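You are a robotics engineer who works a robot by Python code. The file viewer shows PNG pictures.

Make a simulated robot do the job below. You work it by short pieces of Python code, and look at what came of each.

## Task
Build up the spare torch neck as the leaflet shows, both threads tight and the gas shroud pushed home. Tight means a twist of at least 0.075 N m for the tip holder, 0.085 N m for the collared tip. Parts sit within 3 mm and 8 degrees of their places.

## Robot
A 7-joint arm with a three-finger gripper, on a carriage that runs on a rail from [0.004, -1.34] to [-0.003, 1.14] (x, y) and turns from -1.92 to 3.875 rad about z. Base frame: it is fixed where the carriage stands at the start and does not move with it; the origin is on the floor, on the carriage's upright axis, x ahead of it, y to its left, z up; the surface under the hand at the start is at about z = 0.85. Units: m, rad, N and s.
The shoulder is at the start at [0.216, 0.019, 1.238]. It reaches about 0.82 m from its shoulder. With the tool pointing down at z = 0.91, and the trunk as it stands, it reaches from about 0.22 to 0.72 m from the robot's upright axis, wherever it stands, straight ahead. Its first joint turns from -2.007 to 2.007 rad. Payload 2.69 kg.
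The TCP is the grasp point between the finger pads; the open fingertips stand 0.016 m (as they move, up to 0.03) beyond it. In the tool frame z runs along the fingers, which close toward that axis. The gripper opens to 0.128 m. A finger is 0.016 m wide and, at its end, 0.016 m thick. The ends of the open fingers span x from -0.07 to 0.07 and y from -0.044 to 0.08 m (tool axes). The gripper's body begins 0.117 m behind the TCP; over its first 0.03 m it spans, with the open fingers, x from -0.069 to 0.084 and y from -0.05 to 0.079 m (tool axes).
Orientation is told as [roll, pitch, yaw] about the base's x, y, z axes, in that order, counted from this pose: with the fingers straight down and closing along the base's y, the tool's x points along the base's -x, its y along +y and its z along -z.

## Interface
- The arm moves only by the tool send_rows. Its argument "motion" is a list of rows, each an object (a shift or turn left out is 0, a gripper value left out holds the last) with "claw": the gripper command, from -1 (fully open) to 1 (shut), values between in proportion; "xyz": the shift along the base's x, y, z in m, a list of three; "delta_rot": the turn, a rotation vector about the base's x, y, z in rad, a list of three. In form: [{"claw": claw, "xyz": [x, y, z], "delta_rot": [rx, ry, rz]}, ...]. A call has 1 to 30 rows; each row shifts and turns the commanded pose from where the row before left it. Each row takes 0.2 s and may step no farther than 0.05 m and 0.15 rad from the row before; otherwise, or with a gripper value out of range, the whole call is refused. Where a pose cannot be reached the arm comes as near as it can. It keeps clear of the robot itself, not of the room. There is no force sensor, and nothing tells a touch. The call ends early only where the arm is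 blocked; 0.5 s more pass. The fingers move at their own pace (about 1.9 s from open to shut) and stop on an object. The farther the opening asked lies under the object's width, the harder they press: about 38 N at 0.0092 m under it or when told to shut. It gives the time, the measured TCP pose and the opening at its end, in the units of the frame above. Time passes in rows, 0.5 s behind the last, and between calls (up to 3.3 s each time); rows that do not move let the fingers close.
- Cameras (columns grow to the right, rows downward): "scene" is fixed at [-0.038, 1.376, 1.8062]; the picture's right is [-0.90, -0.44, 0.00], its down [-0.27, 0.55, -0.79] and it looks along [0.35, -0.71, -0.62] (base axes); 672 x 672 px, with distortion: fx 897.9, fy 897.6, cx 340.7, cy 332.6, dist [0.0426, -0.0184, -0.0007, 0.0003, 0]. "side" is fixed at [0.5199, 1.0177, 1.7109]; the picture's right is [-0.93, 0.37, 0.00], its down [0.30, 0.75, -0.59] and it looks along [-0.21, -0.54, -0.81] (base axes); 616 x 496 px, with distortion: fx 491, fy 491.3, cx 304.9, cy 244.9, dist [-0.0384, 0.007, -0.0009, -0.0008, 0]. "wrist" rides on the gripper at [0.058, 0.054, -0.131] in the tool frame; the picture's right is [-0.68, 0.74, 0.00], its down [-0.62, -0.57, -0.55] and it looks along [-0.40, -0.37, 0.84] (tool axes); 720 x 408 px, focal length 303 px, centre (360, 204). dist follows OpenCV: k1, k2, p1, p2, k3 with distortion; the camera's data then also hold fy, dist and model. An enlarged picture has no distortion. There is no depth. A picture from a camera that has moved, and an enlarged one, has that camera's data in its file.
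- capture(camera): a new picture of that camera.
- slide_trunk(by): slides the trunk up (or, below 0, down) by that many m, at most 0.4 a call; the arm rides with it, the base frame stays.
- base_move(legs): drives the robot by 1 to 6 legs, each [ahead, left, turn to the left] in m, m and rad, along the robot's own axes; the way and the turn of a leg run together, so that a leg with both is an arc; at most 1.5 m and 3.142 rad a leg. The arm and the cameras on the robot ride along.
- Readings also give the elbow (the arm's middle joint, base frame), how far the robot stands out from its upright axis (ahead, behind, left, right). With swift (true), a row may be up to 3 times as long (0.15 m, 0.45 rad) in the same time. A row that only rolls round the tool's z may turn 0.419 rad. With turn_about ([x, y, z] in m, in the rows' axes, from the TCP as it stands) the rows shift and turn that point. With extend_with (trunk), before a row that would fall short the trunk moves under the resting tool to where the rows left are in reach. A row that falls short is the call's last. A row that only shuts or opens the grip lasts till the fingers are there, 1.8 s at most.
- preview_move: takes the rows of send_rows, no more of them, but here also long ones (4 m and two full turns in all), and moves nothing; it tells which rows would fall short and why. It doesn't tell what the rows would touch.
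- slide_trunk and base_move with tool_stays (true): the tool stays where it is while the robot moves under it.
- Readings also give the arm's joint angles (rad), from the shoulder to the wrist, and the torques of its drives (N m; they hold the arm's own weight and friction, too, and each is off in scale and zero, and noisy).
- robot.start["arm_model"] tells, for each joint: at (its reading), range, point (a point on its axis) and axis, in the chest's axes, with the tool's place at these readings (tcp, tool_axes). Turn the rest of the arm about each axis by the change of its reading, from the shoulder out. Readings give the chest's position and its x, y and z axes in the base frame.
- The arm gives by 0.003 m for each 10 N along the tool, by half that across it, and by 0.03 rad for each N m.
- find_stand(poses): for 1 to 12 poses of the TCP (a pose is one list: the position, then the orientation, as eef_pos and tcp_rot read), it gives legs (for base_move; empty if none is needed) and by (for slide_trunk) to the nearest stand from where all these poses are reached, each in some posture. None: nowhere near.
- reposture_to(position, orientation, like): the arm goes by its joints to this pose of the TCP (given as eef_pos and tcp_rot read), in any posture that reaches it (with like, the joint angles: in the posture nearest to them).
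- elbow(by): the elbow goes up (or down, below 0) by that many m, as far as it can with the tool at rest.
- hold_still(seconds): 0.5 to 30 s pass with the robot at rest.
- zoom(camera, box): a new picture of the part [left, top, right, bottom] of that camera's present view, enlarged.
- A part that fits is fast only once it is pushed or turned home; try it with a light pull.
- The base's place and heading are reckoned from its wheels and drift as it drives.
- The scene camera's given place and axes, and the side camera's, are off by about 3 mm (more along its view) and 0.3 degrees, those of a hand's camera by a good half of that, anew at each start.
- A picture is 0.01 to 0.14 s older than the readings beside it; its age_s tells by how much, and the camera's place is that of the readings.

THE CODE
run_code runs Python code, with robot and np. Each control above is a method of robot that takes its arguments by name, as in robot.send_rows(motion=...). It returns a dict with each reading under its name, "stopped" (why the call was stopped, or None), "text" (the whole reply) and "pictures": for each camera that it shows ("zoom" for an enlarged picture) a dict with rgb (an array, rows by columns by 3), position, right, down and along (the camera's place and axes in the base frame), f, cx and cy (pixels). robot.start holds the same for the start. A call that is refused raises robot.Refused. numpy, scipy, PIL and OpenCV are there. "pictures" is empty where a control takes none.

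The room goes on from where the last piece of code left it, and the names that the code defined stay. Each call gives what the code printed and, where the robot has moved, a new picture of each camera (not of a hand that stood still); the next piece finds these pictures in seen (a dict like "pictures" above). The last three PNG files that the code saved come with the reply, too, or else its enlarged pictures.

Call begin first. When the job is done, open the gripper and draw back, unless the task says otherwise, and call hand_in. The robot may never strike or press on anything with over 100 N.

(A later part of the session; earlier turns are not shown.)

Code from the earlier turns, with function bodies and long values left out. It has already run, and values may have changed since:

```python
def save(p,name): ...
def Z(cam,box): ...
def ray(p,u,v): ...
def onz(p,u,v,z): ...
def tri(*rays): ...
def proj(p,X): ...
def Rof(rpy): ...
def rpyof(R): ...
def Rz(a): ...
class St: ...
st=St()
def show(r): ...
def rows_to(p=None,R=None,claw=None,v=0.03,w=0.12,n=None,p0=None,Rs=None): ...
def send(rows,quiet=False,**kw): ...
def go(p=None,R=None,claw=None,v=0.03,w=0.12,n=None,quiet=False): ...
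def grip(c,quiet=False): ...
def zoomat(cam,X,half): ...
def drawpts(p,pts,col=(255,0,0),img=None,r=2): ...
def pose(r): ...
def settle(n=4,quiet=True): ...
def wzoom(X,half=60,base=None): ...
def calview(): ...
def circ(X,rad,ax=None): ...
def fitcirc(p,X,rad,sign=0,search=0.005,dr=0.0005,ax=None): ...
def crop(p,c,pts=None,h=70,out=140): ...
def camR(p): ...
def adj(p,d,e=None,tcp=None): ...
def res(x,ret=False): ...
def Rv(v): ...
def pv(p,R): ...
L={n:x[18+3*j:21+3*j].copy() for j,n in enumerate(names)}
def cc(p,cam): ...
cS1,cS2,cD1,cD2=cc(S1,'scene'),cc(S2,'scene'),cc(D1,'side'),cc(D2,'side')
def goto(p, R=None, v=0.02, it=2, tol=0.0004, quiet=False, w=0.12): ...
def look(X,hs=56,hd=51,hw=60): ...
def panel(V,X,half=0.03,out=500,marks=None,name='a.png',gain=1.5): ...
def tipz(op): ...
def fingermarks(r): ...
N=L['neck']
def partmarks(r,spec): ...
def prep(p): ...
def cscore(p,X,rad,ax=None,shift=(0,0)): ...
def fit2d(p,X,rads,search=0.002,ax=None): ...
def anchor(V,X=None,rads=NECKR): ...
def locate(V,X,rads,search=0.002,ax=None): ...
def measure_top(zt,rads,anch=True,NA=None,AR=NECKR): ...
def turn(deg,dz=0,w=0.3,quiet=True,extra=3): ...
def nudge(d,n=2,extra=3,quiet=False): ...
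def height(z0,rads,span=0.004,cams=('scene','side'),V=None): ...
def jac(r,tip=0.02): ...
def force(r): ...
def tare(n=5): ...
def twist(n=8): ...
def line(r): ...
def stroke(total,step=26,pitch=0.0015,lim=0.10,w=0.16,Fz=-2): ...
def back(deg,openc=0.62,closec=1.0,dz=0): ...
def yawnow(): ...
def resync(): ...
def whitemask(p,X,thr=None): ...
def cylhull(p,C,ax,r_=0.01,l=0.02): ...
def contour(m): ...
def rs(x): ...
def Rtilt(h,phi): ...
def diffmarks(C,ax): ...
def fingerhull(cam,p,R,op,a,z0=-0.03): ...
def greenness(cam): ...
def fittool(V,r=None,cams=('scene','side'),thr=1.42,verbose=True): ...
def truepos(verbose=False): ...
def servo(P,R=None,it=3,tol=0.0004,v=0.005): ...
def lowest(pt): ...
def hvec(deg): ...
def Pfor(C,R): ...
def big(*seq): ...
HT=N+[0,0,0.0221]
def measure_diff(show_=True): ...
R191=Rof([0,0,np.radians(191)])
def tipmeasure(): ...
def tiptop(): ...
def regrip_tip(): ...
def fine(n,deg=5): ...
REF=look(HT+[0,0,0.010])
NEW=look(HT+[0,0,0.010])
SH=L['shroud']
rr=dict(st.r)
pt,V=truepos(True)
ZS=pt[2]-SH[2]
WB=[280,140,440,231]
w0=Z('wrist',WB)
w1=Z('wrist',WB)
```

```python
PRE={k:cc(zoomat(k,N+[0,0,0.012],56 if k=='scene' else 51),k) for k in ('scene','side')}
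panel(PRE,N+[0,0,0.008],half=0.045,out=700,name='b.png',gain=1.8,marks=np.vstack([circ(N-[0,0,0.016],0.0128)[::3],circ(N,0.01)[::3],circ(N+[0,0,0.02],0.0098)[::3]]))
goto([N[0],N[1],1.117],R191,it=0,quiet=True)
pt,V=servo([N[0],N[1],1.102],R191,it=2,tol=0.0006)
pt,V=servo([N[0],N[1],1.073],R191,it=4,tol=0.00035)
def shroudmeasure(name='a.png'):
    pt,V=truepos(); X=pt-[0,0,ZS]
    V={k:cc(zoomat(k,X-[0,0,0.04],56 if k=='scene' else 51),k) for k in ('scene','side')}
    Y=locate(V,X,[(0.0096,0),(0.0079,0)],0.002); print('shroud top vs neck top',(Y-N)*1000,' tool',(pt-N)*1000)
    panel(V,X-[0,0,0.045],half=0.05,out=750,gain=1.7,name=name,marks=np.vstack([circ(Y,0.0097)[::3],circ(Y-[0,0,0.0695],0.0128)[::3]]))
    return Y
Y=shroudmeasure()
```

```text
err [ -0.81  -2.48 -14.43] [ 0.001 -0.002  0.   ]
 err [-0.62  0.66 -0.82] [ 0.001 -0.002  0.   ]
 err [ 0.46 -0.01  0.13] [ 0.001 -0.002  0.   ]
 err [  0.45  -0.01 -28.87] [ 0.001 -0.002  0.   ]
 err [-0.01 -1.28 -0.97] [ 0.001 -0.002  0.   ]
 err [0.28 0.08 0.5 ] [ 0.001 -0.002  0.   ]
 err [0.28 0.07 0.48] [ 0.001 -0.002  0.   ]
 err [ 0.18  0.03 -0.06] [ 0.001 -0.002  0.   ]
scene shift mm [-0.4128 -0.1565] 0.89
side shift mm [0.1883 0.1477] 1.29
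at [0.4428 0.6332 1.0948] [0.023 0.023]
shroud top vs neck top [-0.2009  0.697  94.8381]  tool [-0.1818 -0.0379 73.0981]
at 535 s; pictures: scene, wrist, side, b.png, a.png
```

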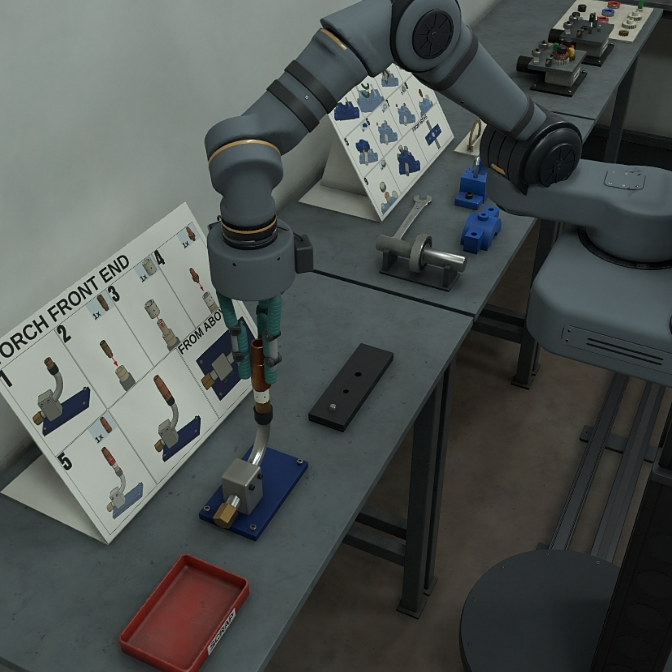

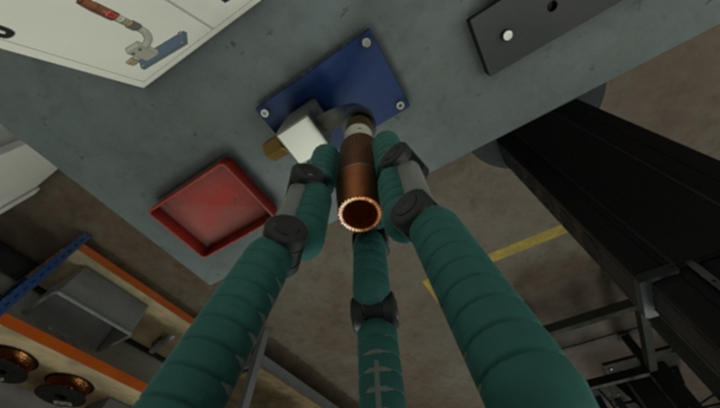

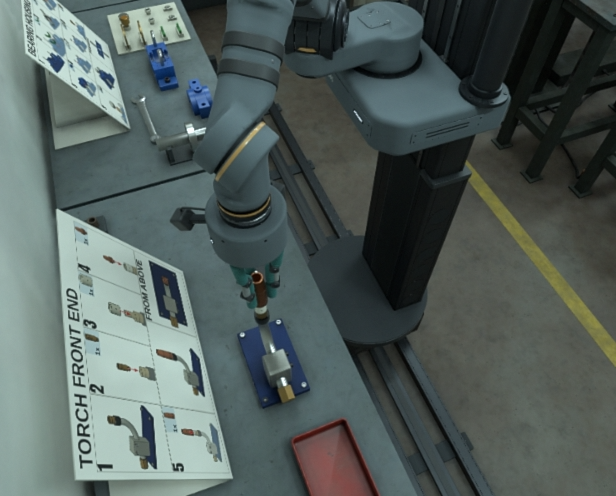

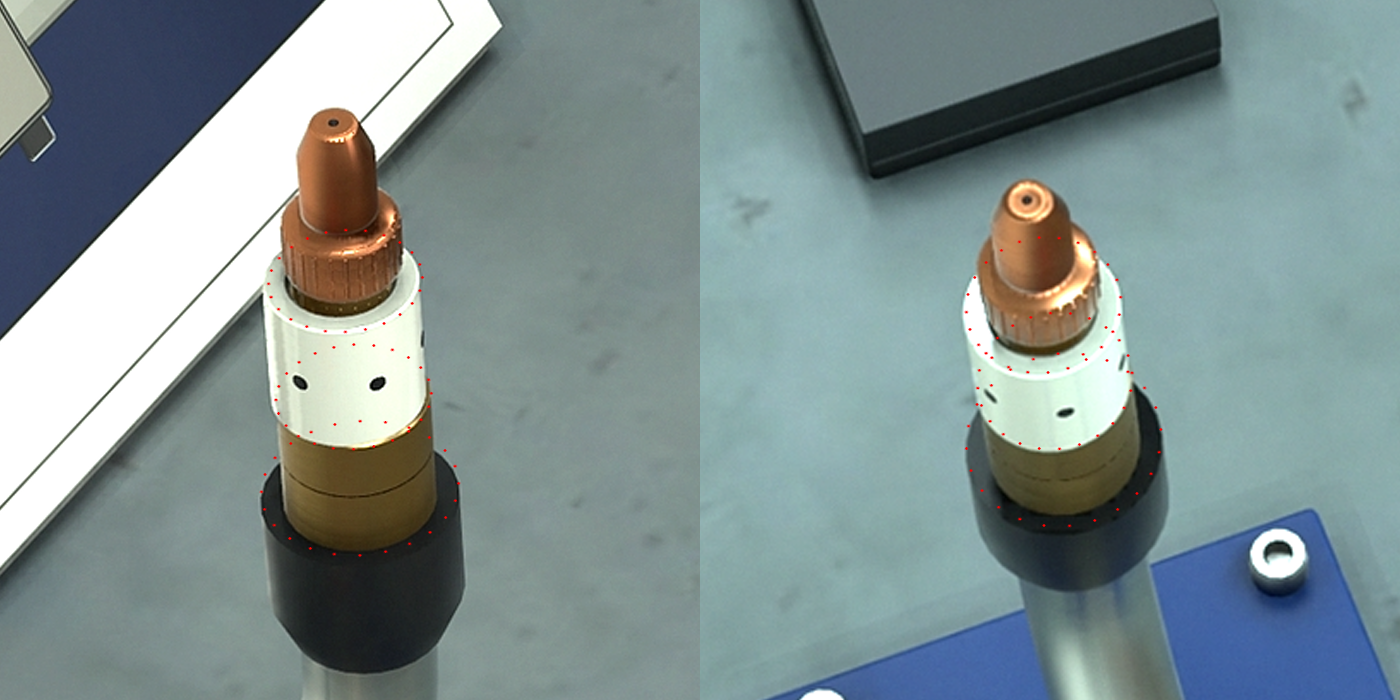

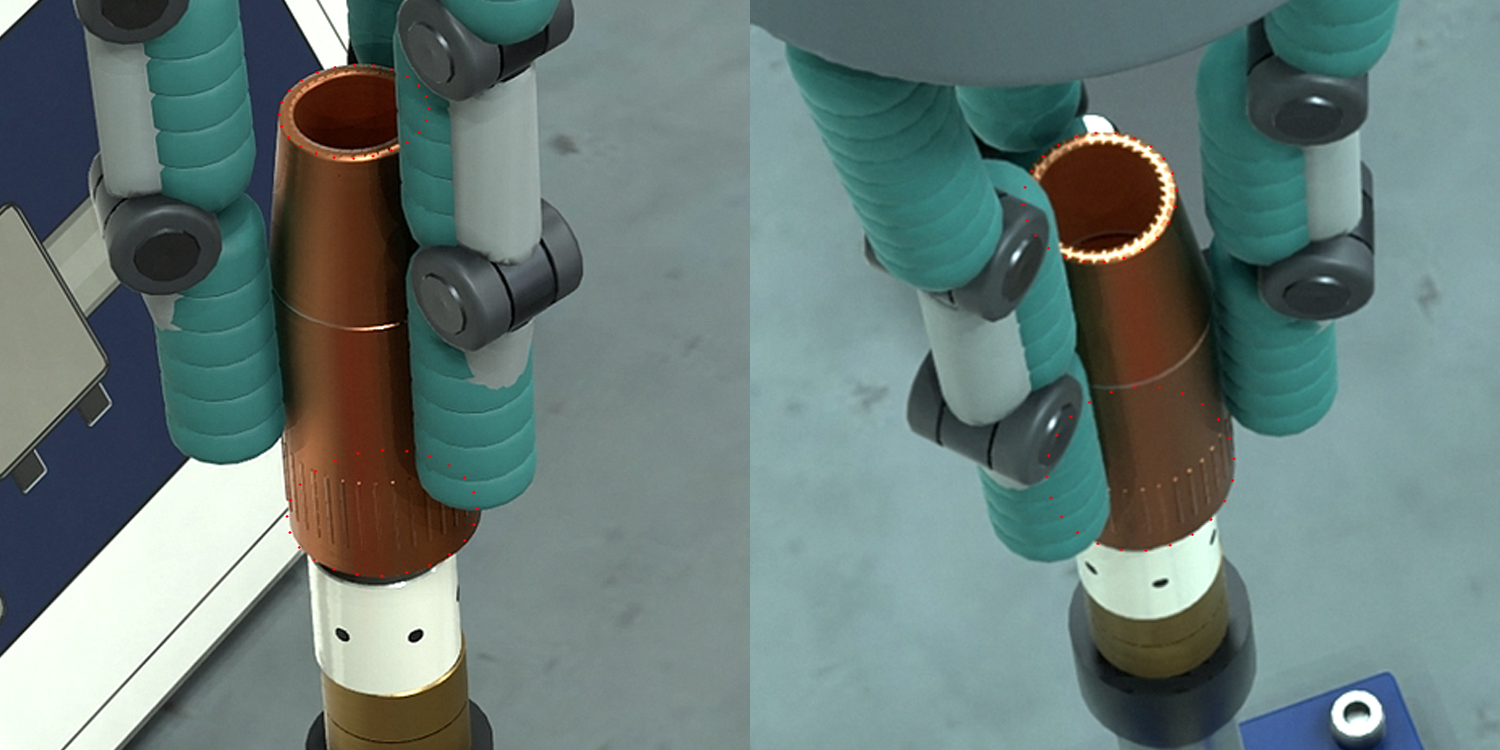

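```python
nudge([0.0001,-0.0002,0],n=1,extra=0,quiet=True)
tare(6)
for i in range(22):
    F=force(st.r); d=np.clip(-F*np.array([0.00004,0.00004,0]),-0.0004,0.0004); d[2]=-0.002
    r=nudge(d,n=2,extra=0,quiet=True); line(r)
    if force(r)[2]<-7: break
Y=shroudmeasure()
```

```text
tau0 [  0.45    -0.3117 -13.2783  -5.1867  -0.0933   0.0633  -0.17  ]
cmd [ 442.7  629.4 1071.1] meas [ 444.5  630.7 1069.5] yaw -2.950 op 0.0255 q7 -2.646 F [ 0.2  0.4 -0.2] t7 0.01 chest 1.2589
cmd [ 442.7  629.4 1069.1] meas [ 443.1  630.6 1068.4] yaw -2.950 op 0.0255 q7 -2.644 F [-0.2  0.2  0. ] t7 -0.04 chest 1.2589
cmd [ 442.7  629.4 1067.1] meas [ 444.7  629.3 1065.3] yaw -2.950 op 0.0255 q7 -2.641 F [ 0.1  0.2 -0.5] t7 0.05 chest 1.2589
cmd [ 442.7  629.4 1065.1] meas [ 443.8  629.7 1063.2] yaw -2.950 op 0.0255 q7 -2.641 F [ 0.3  0.  -0.8] t7 0.03 chest 1.2589
cmd [ 442.7  629.4 1063.1] meas [ 444.   630.1 1062.2] yaw -2.950 op 0.0255 q7 -2.639 F [ 0.1  0.1 -0.4] t7 0.05 chest 1.2589
cmd [ 442.7  629.4 1061.1] meas [ 443.7  630.1 1058.7] yaw -2.950 op 0.0255 q7 -2.635 F [ 0.1  0.2 -0.4] t7 0.05 chest 1.2589
cmd [ 442.7  629.4 1059.1] meas [ 443.9  630.4 1058.9] yaw -2.950 op 0.0255 q7 -2.634 F [-0.1  0.3 -0.1] t7 0.02 chest 1.2589
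cmd [ 442.7  629.4 1057.1] meas [ 442.8  631.3 1055.4] yaw -2.950 op 0.0255 q7 -2.628 F [ 0.1 -0.   0.5] t7 0.03 chest 1.2589
cmd [ 442.7  629.4 1055.1] meas [ 442.9  629.  1055.9] yaw -2.950 op 0.0255 q7 -2.628 F [0.1 0.2 0. ] t7 0.03 chest 1.2589
cmd [ 442.7  629.4 1053.1] meas [ 443.4  630.1 1052.6] yaw -2.950 op 0.0255 q7 -2.625 F [ 0.1  0.4 -0.6] t7 0.05 chest 1.2589
cmd [ 442.7  629.3 1051.1] meas [ 443.2  631.5 1049.7] yaw -2.950 op 0.0255 q7 -2.623 F [ 0.1  0.3 -0.4] t7 0.05 chest 1.2589
cmd [ 442.7  629.3 1049.1] meas [ 443.3  630.8 1048.1] yaw -2.950 op 0.0255 q7 -2.621 F [ 0.   0.1 -0.1] t7 0.04 chest 1.2589
cmd [ 442.7  629.3 1047.1] meas [ 443.8  631.2 1046.4] yaw -2.950 op 0.0255 q7 -2.62 F [ 0.1  0.  -1. ] t7 0.05 chest 1.2589
cmd [ 442.7  629.3 1045.1] meas [ 444.2  629.3 1043.8] yaw -2.950 op 0.0255 q7 -2.618 F [ 0.4 -0.9  0. ] t7 0.04 chest 1.2589
cmd [ 442.7  629.4 1043.1] meas [ 444.6  631.2 1042.2] yaw -2.950 op 0.0255 q7 -2.615 F [ 0.4 -0.3 -0.3] t7 0.02 chest 1.2589
cmd [ 442.6  629.4 1041.1] meas [ 444.8  631.4 1040.6] yaw -2.950 op 0.0255 q7 -2.609 F [-0.3 -0.3 -0.6] t7 0.01 chest 1.2589
cmd [ 442.7  629.4 1039.1] meas [ 442.9  631.9 1037.6] yaw -2.950 op 0.0255 q7 -2.609 F [ 0.   0.1 -0.1] t7 0.05 chest 1.2589
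cmd [ 442.7  629.4 1037.1] meas [ 443.   631.  1034.7] yaw -2.950 op 0.0255 q7 -2.606 F [ 0.1  0.2 -0.1] t7 0.04 chest 1.2589
cmd [ 442.6  629.4 1035.1] meas [ 443.8  631.8 1033.6] yaw -2.950 op 0.0255 q7 -2.606 F [0.1 0.2 0.1] t7 0.02 chest 1.2589
cmd [ 442.6  629.4 1033.1] meas [ 444.9  632.1 1030.9] yaw -2.950 op 0.0255 q7 -2.604 F [ 0.2 -0.  -0. ] t7 0.04 chest 1.2589
cmd [ 442.6  629.4 1031.1] meas [ 443.3  630.3 1029.8] yaw -2.950 op 0.0255 q7 -2.597 F [-0.8 -1.6 -0.7] t7 -0.11 chest 1.2589
cmd [ 442.7  629.4 1029.1] meas [ 443.4  630.3 1029.8] yaw -2.950 op 0.0255 q7 -2.599 F [ 0.9 -1.7 -3.1] t7 0.00 chest 1.2589
scene shift mm [-0.1429 -0.1845] 0.88
side shift mm [0.1459 0.0438] 1.32
at [0.443  0.6328 1.0526] [0.0279 0.0279]
shroud top vs neck top [-0.065   0.3373 52.5838]  tool [ 0.0071 -0.0522 31.0619]
at 553 s; pictures: scene, wrist, side, a.png
```

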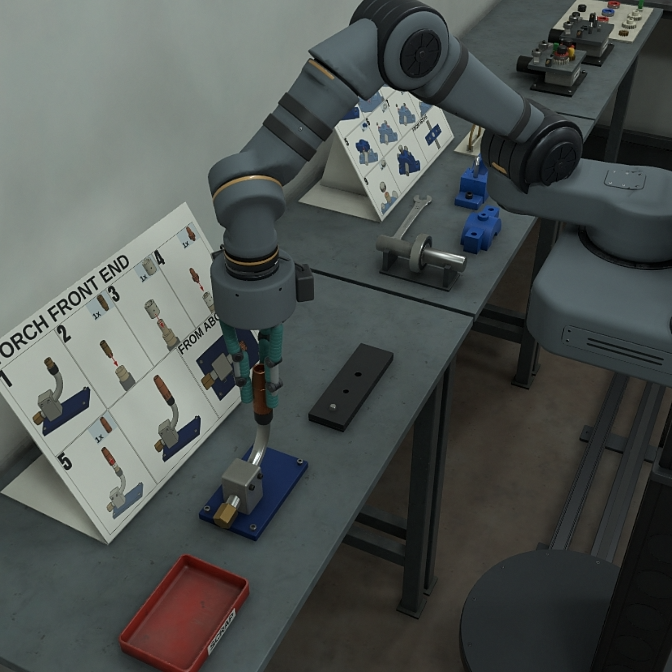

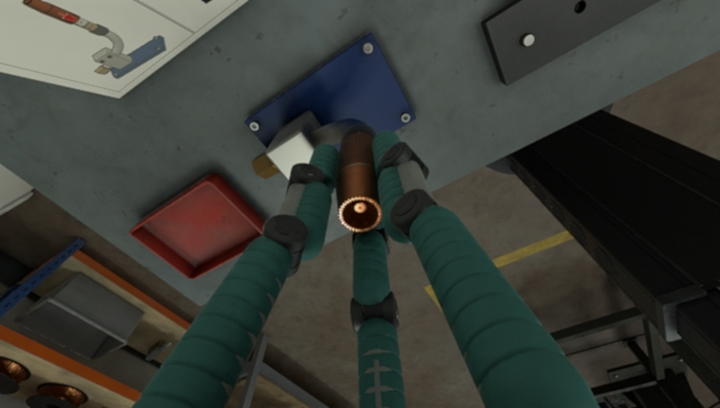

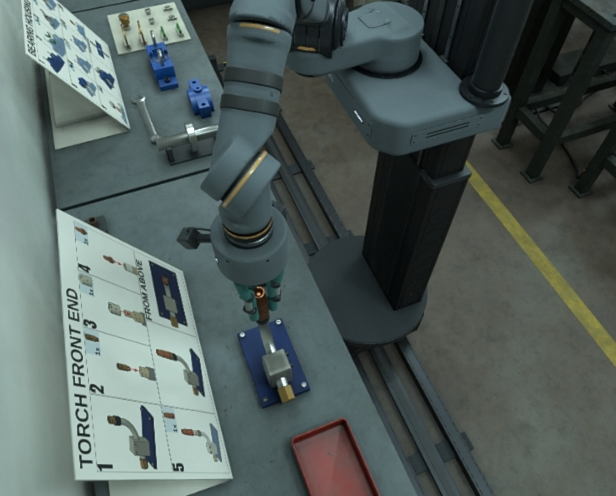

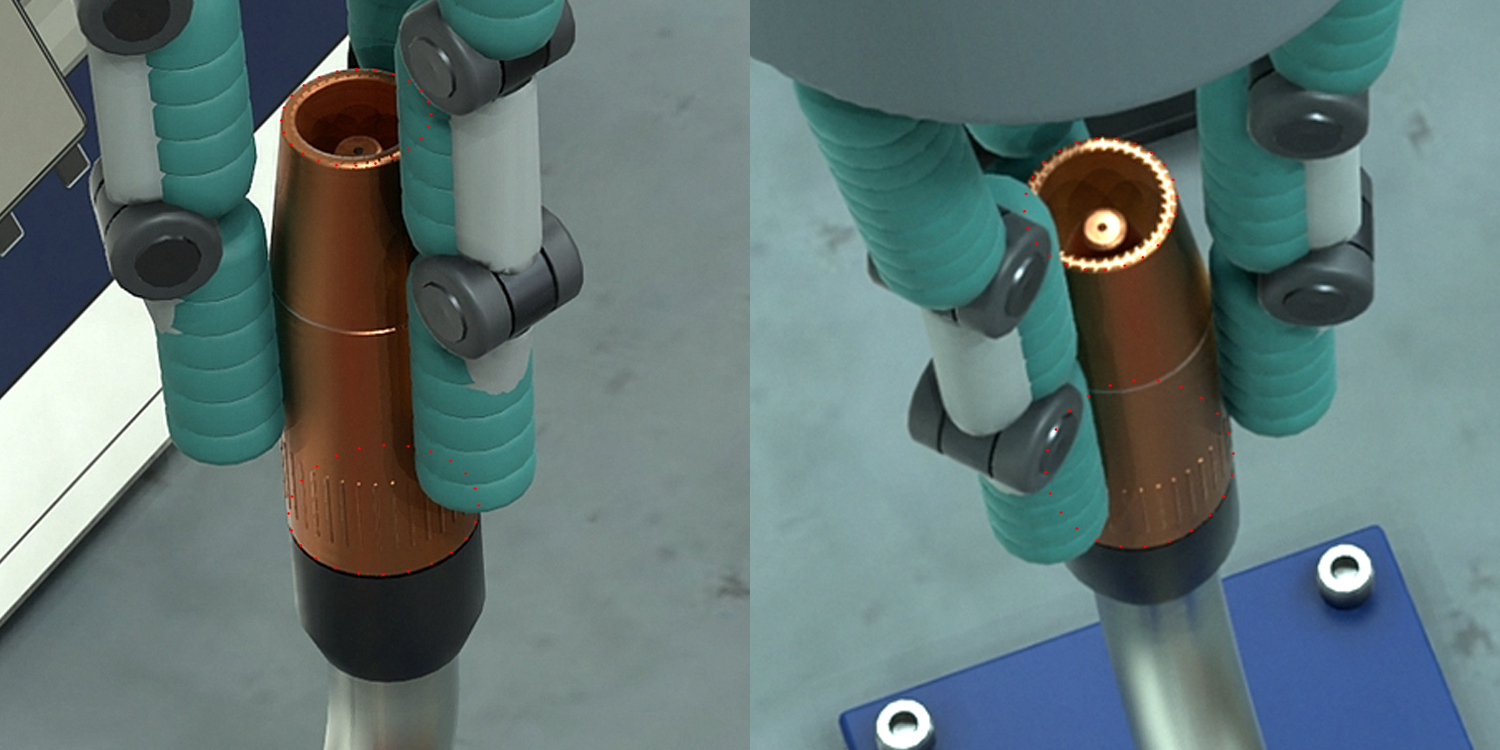

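```python
def shtop():
    V={k:cc(zoomat(k,N+[0,0,0.015],56 if k=='scene' else 51),k) for k in ('scene','side')}
    zs=np.arange(0.046,0.058,0.00005); s=[sum(cscore(p,N+[0,0.0002,z],0.0096)+cscore(p,N+[0,0.0002,z],0.0079) for p in V.values()) for z in zs]
    return round(zs[int(np.argmax(s))]*1000,2),V
print(shtop()[0])
for i in range(12):
    F=force(st.r); d=np.clip(-F*np.array([0.00003,0.00003,0]),-0.0003,0.0003); d[2]=-0.0012
    r=nudge(d,n=2,extra=0,quiet=True); line(r); print('   top',shtop()[0])
    if force(r)[2]<-23: break
Y=shroudmeasure()
```

```text
52.45
cmd [ 442.6  629.5 1027.9] meas [ 443.4  630.3 1029.8] yaw -2.950 op 0.0255 q7 -2.599 F [ 2.3 -1.3 -5.1] t7 -0.04 chest 1.2577
   top 52.45
cmd [ 442.6  629.5 1026.7] meas [ 443.3  630.3 1029.8] yaw -2.950 op 0.0255 q7 -2.599 F [ 0.8 -1.5 -9.9] t7 0.01 chest 1.2578
   top 52.45
cmd [ 442.5  629.6 1025.5] meas [ 443.3  630.3 1029.8] yaw -2.950 op 0.0255 q7 -2.599 F [  0.6  -1.4 -11.6] t7 -0.04 chest 1.2578
   top 52.45
cmd [ 442.5  629.6 1024.3] meas [ 443.3  630.3 1029.8] yaw -2.952 op 0.0255 q7 -2.599 F [  0.1  -0.1 -13.8] t7 0.04 chest 1.2584
   top 52.45
cmd [ 442.5  629.6 1023.1] meas [ 443.3  630.3 1029.8] yaw -2.952 op 0.0255 q7 -2.599 F [  0.8  -1.1 -15.4] t7 -0.09 chest 1.2584
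   top 52.45
cmd [ 442.5  629.6 1021.9] meas [ 443.3  630.3 1029.8] yaw -2.952 op 0.0255 q7 -2.599 F [  0.9  -0.9 -17.7] t7 0.00 chest 1.2584
   top 52.45
cmd [ 442.5  629.7 1020.7] meas [ 443.3  630.3 1029.8] yaw -2.952 op 0.0255 q7 -2.599 F [  1.5   1.3 -22.6] t7 -0.05 chest 1.2587
   top 52.45
cmd [ 442.4  629.6 1019.5] meas [ 443.3  630.3 1029.8] yaw -2.951 op 0.0255 q7 -2.599 F [  0.8   0.3 -24.1] t7 -0.02 chest 1.2587
   top 52.45
scene shift mm [-0.1376 -0.1677] 0.9
side shift mm [0.1932 0.0796] 1.32
at [0.4429 0.6328 1.0525] [0.0391 0.0391]
shroud top vs neck top [-0.0827  0.3117 52.5778]  tool [ 0.0228 -0.138  31.0297]
at 558 s; pictures: scene, wrist, side, a.png
```

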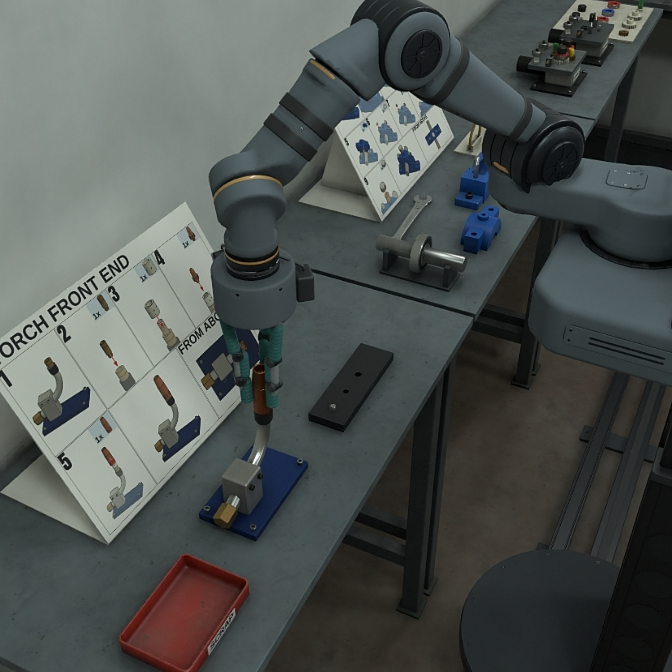

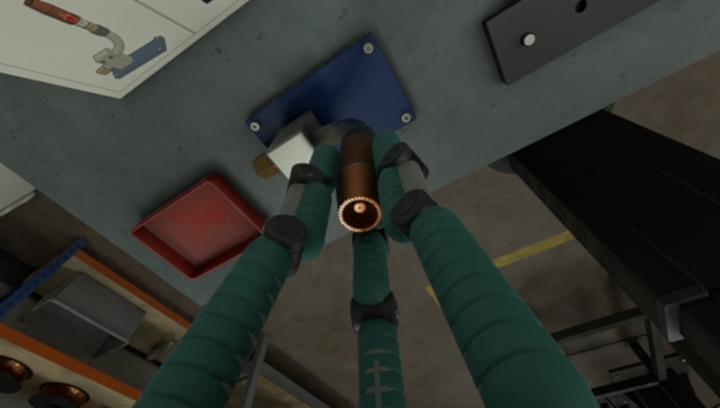

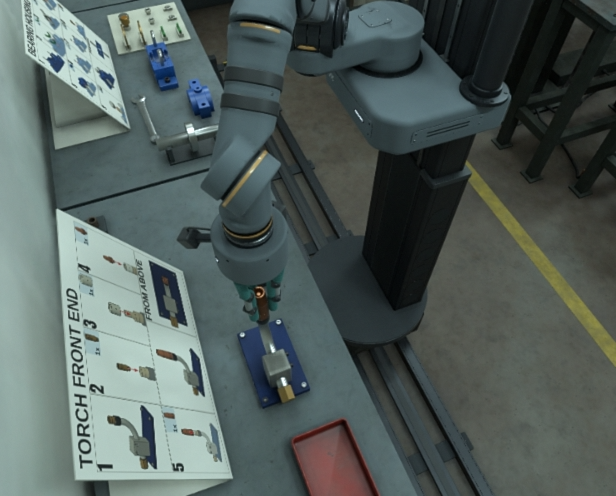

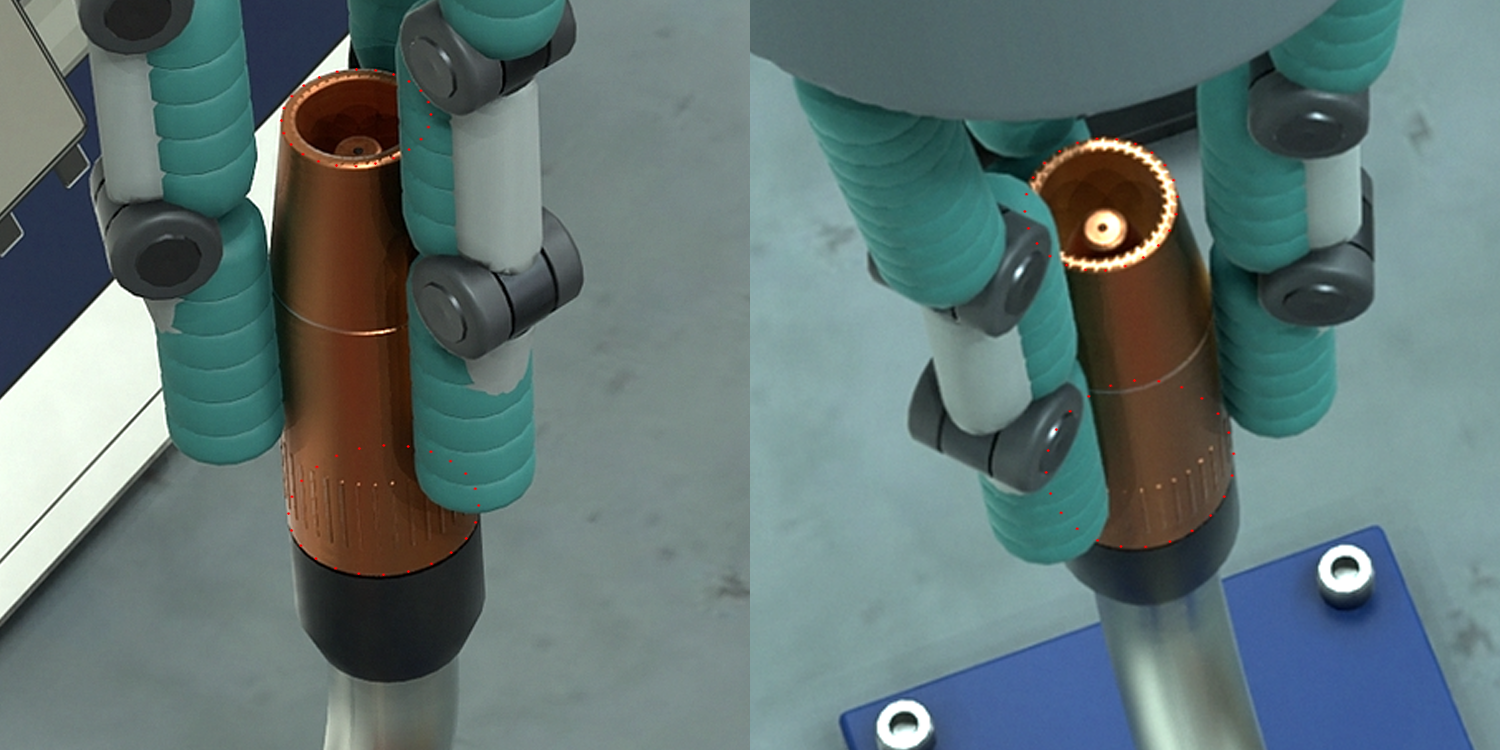

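```python
line(nudge([0,0,0.008],n=4,extra=1,quiet=True))
for i in range(9):
    r=nudge([0,0,0.0008],n=1,extra=1,quiet=True); line(r); t=shtop()[0]; print('   top',t)
    if force(r)[2]>4 or t>53.2: break
```

```text
cmd [ 442.4  629.6 1027.5] meas [ 443.4  630.3 1029.8] yaw -2.951 op 0.0255 q7 -2.595 F [ 1.  -1.8 -5.8] t7 -0.10 chest 1.2577
cmd [ 442.4  629.6 1028.3] meas [ 443.4  630.3 1029.8] yaw -2.951 op 0.0255 q7 -2.595 F [ 1.1 -1.8 -4. ] t7 -0.06 chest 1.2578
   top 52.4
cmd [ 442.4  629.6 1029.1] meas [ 443.4  630.3 1029.8] yaw -2.951 op 0.0255 q7 -2.595 F [ 1.3 -2.1 -2.1] t7 -0.07 chest 1.2578
   top 52.45
cmd [ 442.4  629.6 1029.9] meas [ 443.4  630.3 1029.8] yaw -2.951 op 0.0255 q7 -2.595 F [ 1.1 -2.4 -2.7] t7 -0.13 chest 1.2579
   top 52.45
cmd [ 442.4  629.6 1030.7] meas [ 443.4  630.3 1029.8] yaw -2.951 op 0.0255 q7 -2.594 F [-0.4 -3.9 -0.5] t7 -0.19 chest 1.2578
   top 52.45
cmd [ 442.4  629.6 1031.5] meas [ 443.4  630.3 1029.8] yaw -2.951 op 0.0255 q7 -2.592 F [-1.1 -2.4  1.6] t7 -0.15 chest 1.2578
   top 52.4
cmd [ 442.4  629.6 1032.3] meas [ 443.4  630.3 1029.8] yaw -2.951 op 0.0255 q7 -2.592 F [-0.7 -2.4  4. ] t7 -0.16 chest 1.2578
   top 52.45
at 562 s; pictures: scene, wrist, side, 1079_zoom.png, 1081_zoom.png, 1082_zoom.png
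```

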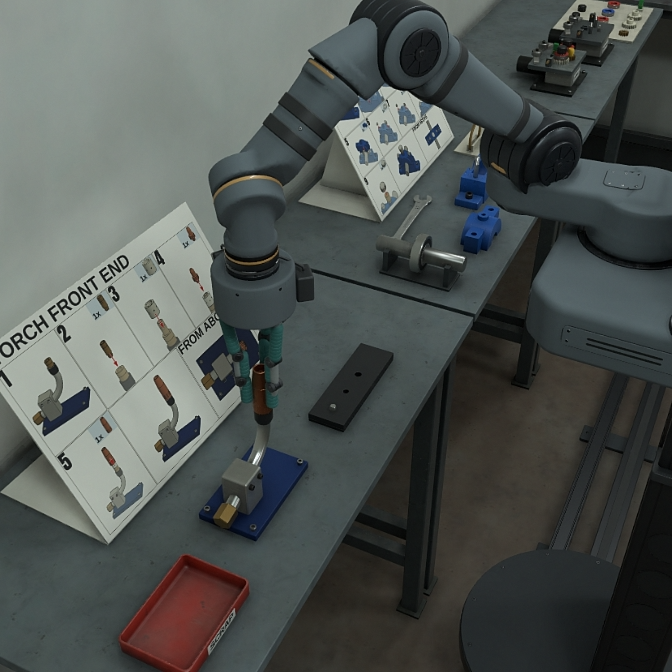

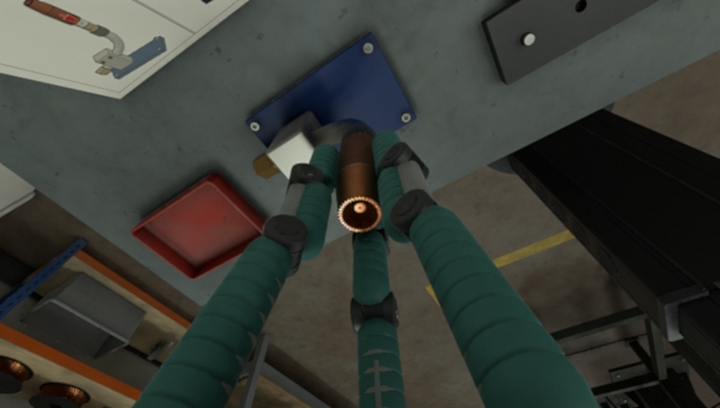

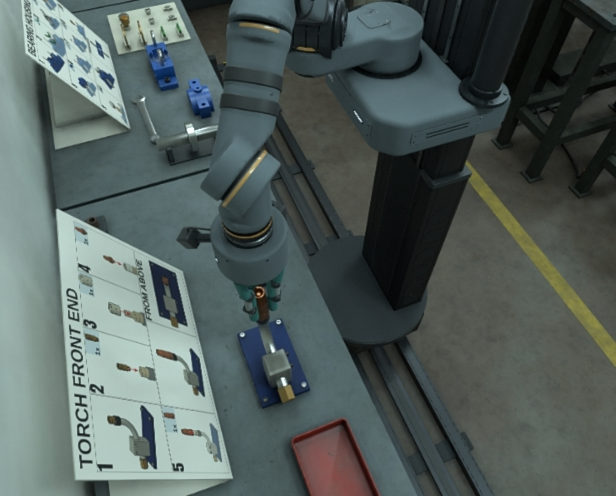

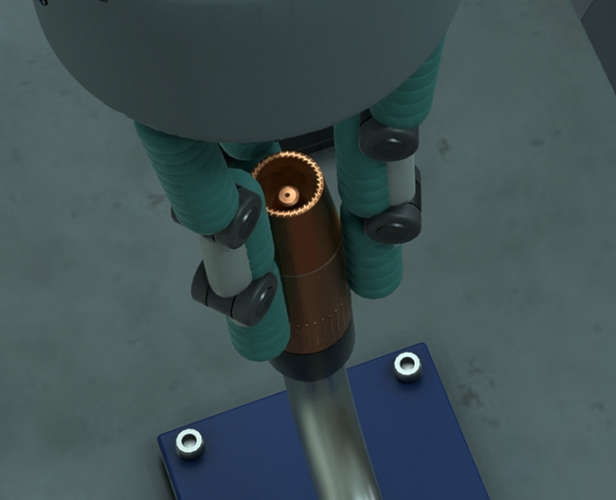

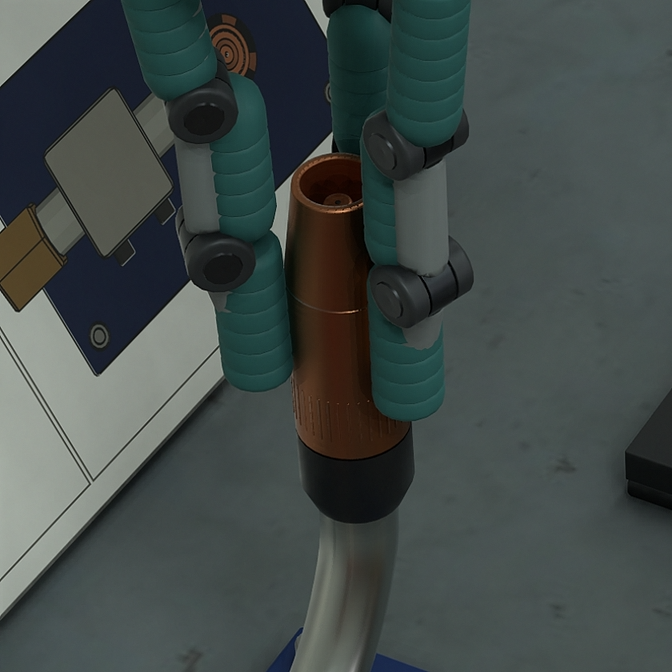

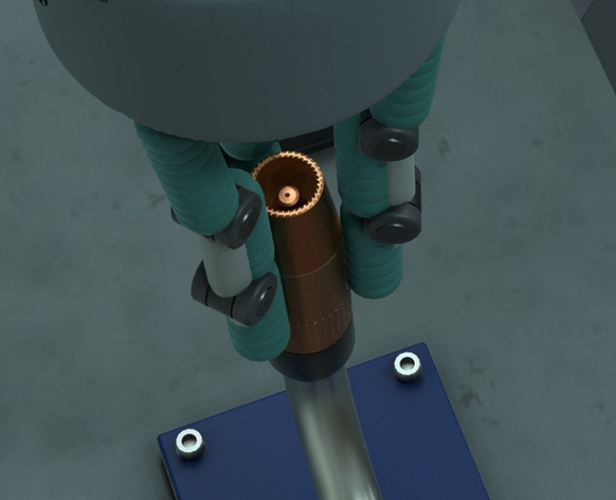

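```python
line(nudge([0,0,-0.0022],n=2,extra=1,quiet=True))
grip(0.4,True); resync()
go(st.p+[0,0,0.085],v=0.012,quiet=True)
grip(-1,True)
go([0.38,0.47,1.16],Rof([0,0,np.radians(100)]),quiet=True); r=go([0.34,0.42,1.20],Rof([0,0,np.radians(20)])); settle(3)
t,V=shtop(); print('shroud top',t)
panel(V,N+[0,0,0.01],half=0.055,out=700,gain=1.6)
save(np.hstack([robot.start['pictures']['scene']['rgb'],robot.capture(camera='scene')['pictures']['scene']['rgb']]),'b.png')
```

```text
cmd [ 442.4  629.6 1030.1] meas [ 443.3  630.3 1029.8] yaw -2.951 op 0.0255 q7 -2.592 F [-1.6 -1.2 -3.6] t7 -0.13 chest 1.258
t 573.2 pos [0.3409 0.4194 1.2005] rot [ 0.006 -0.005  0.348] open 0.1275 stop None
   q [ 0.026 -0.911 -0.223  2.231 -0.368  1.33   0.159] tau [ 0.26 -0.18 -3.45 -5.81 -0.05  0.11 -0.22]
shroud top 52.4
at 574 s; pictures: scene, wrist, side, a.png, b.png
```

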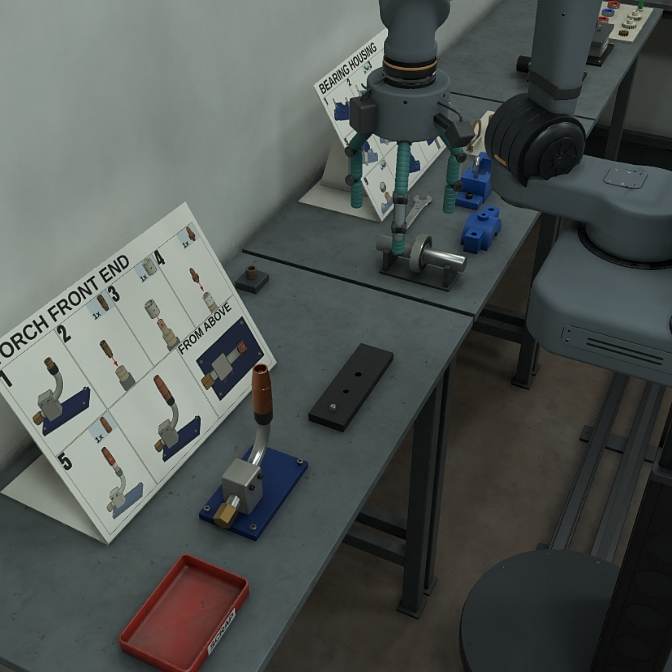

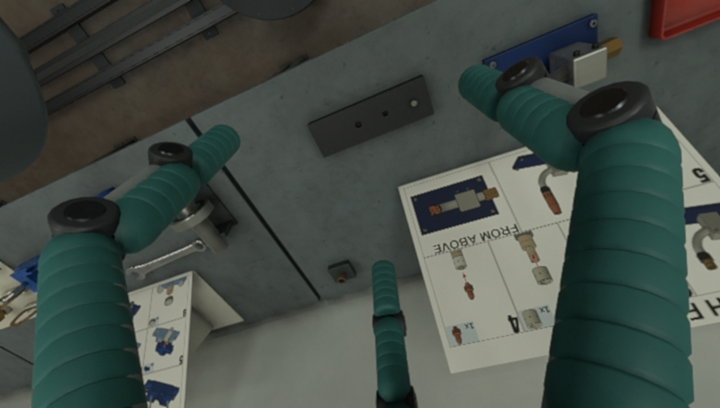

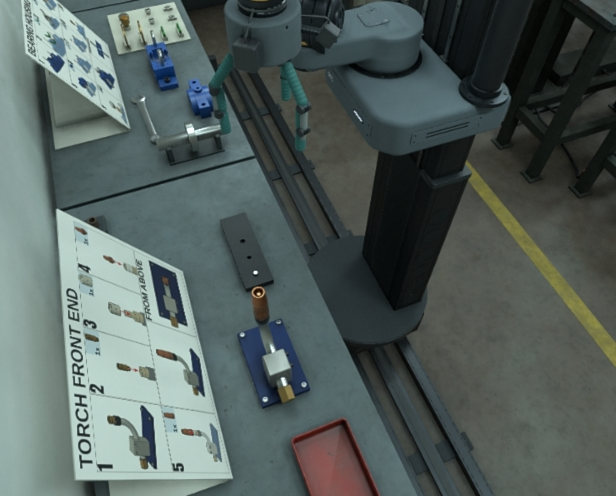

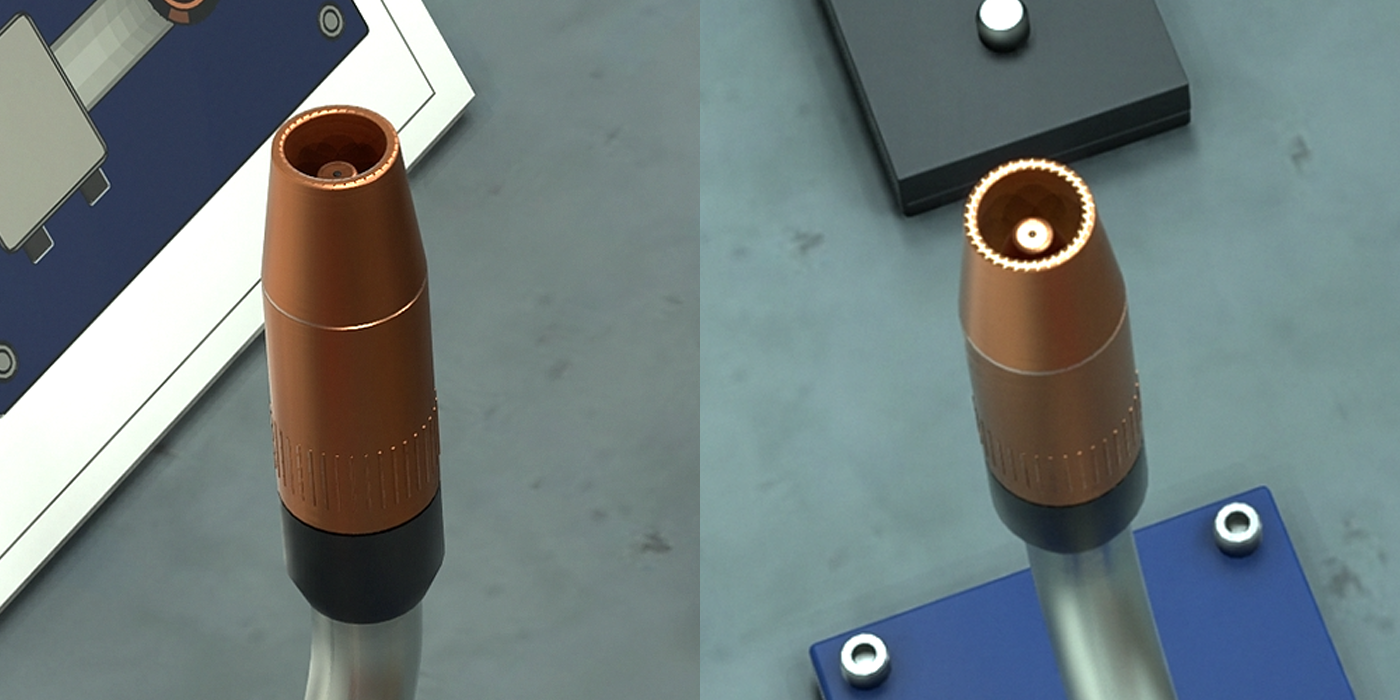

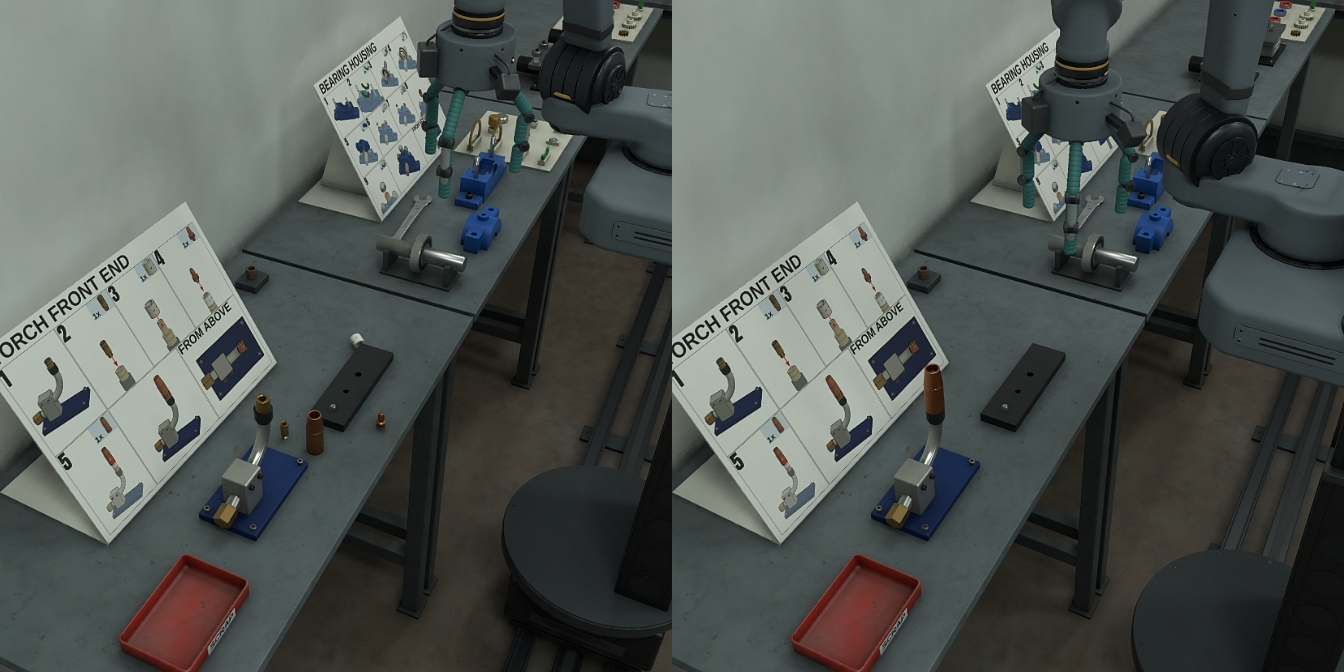

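Request:
hand_in()

```text
Handed in.
```

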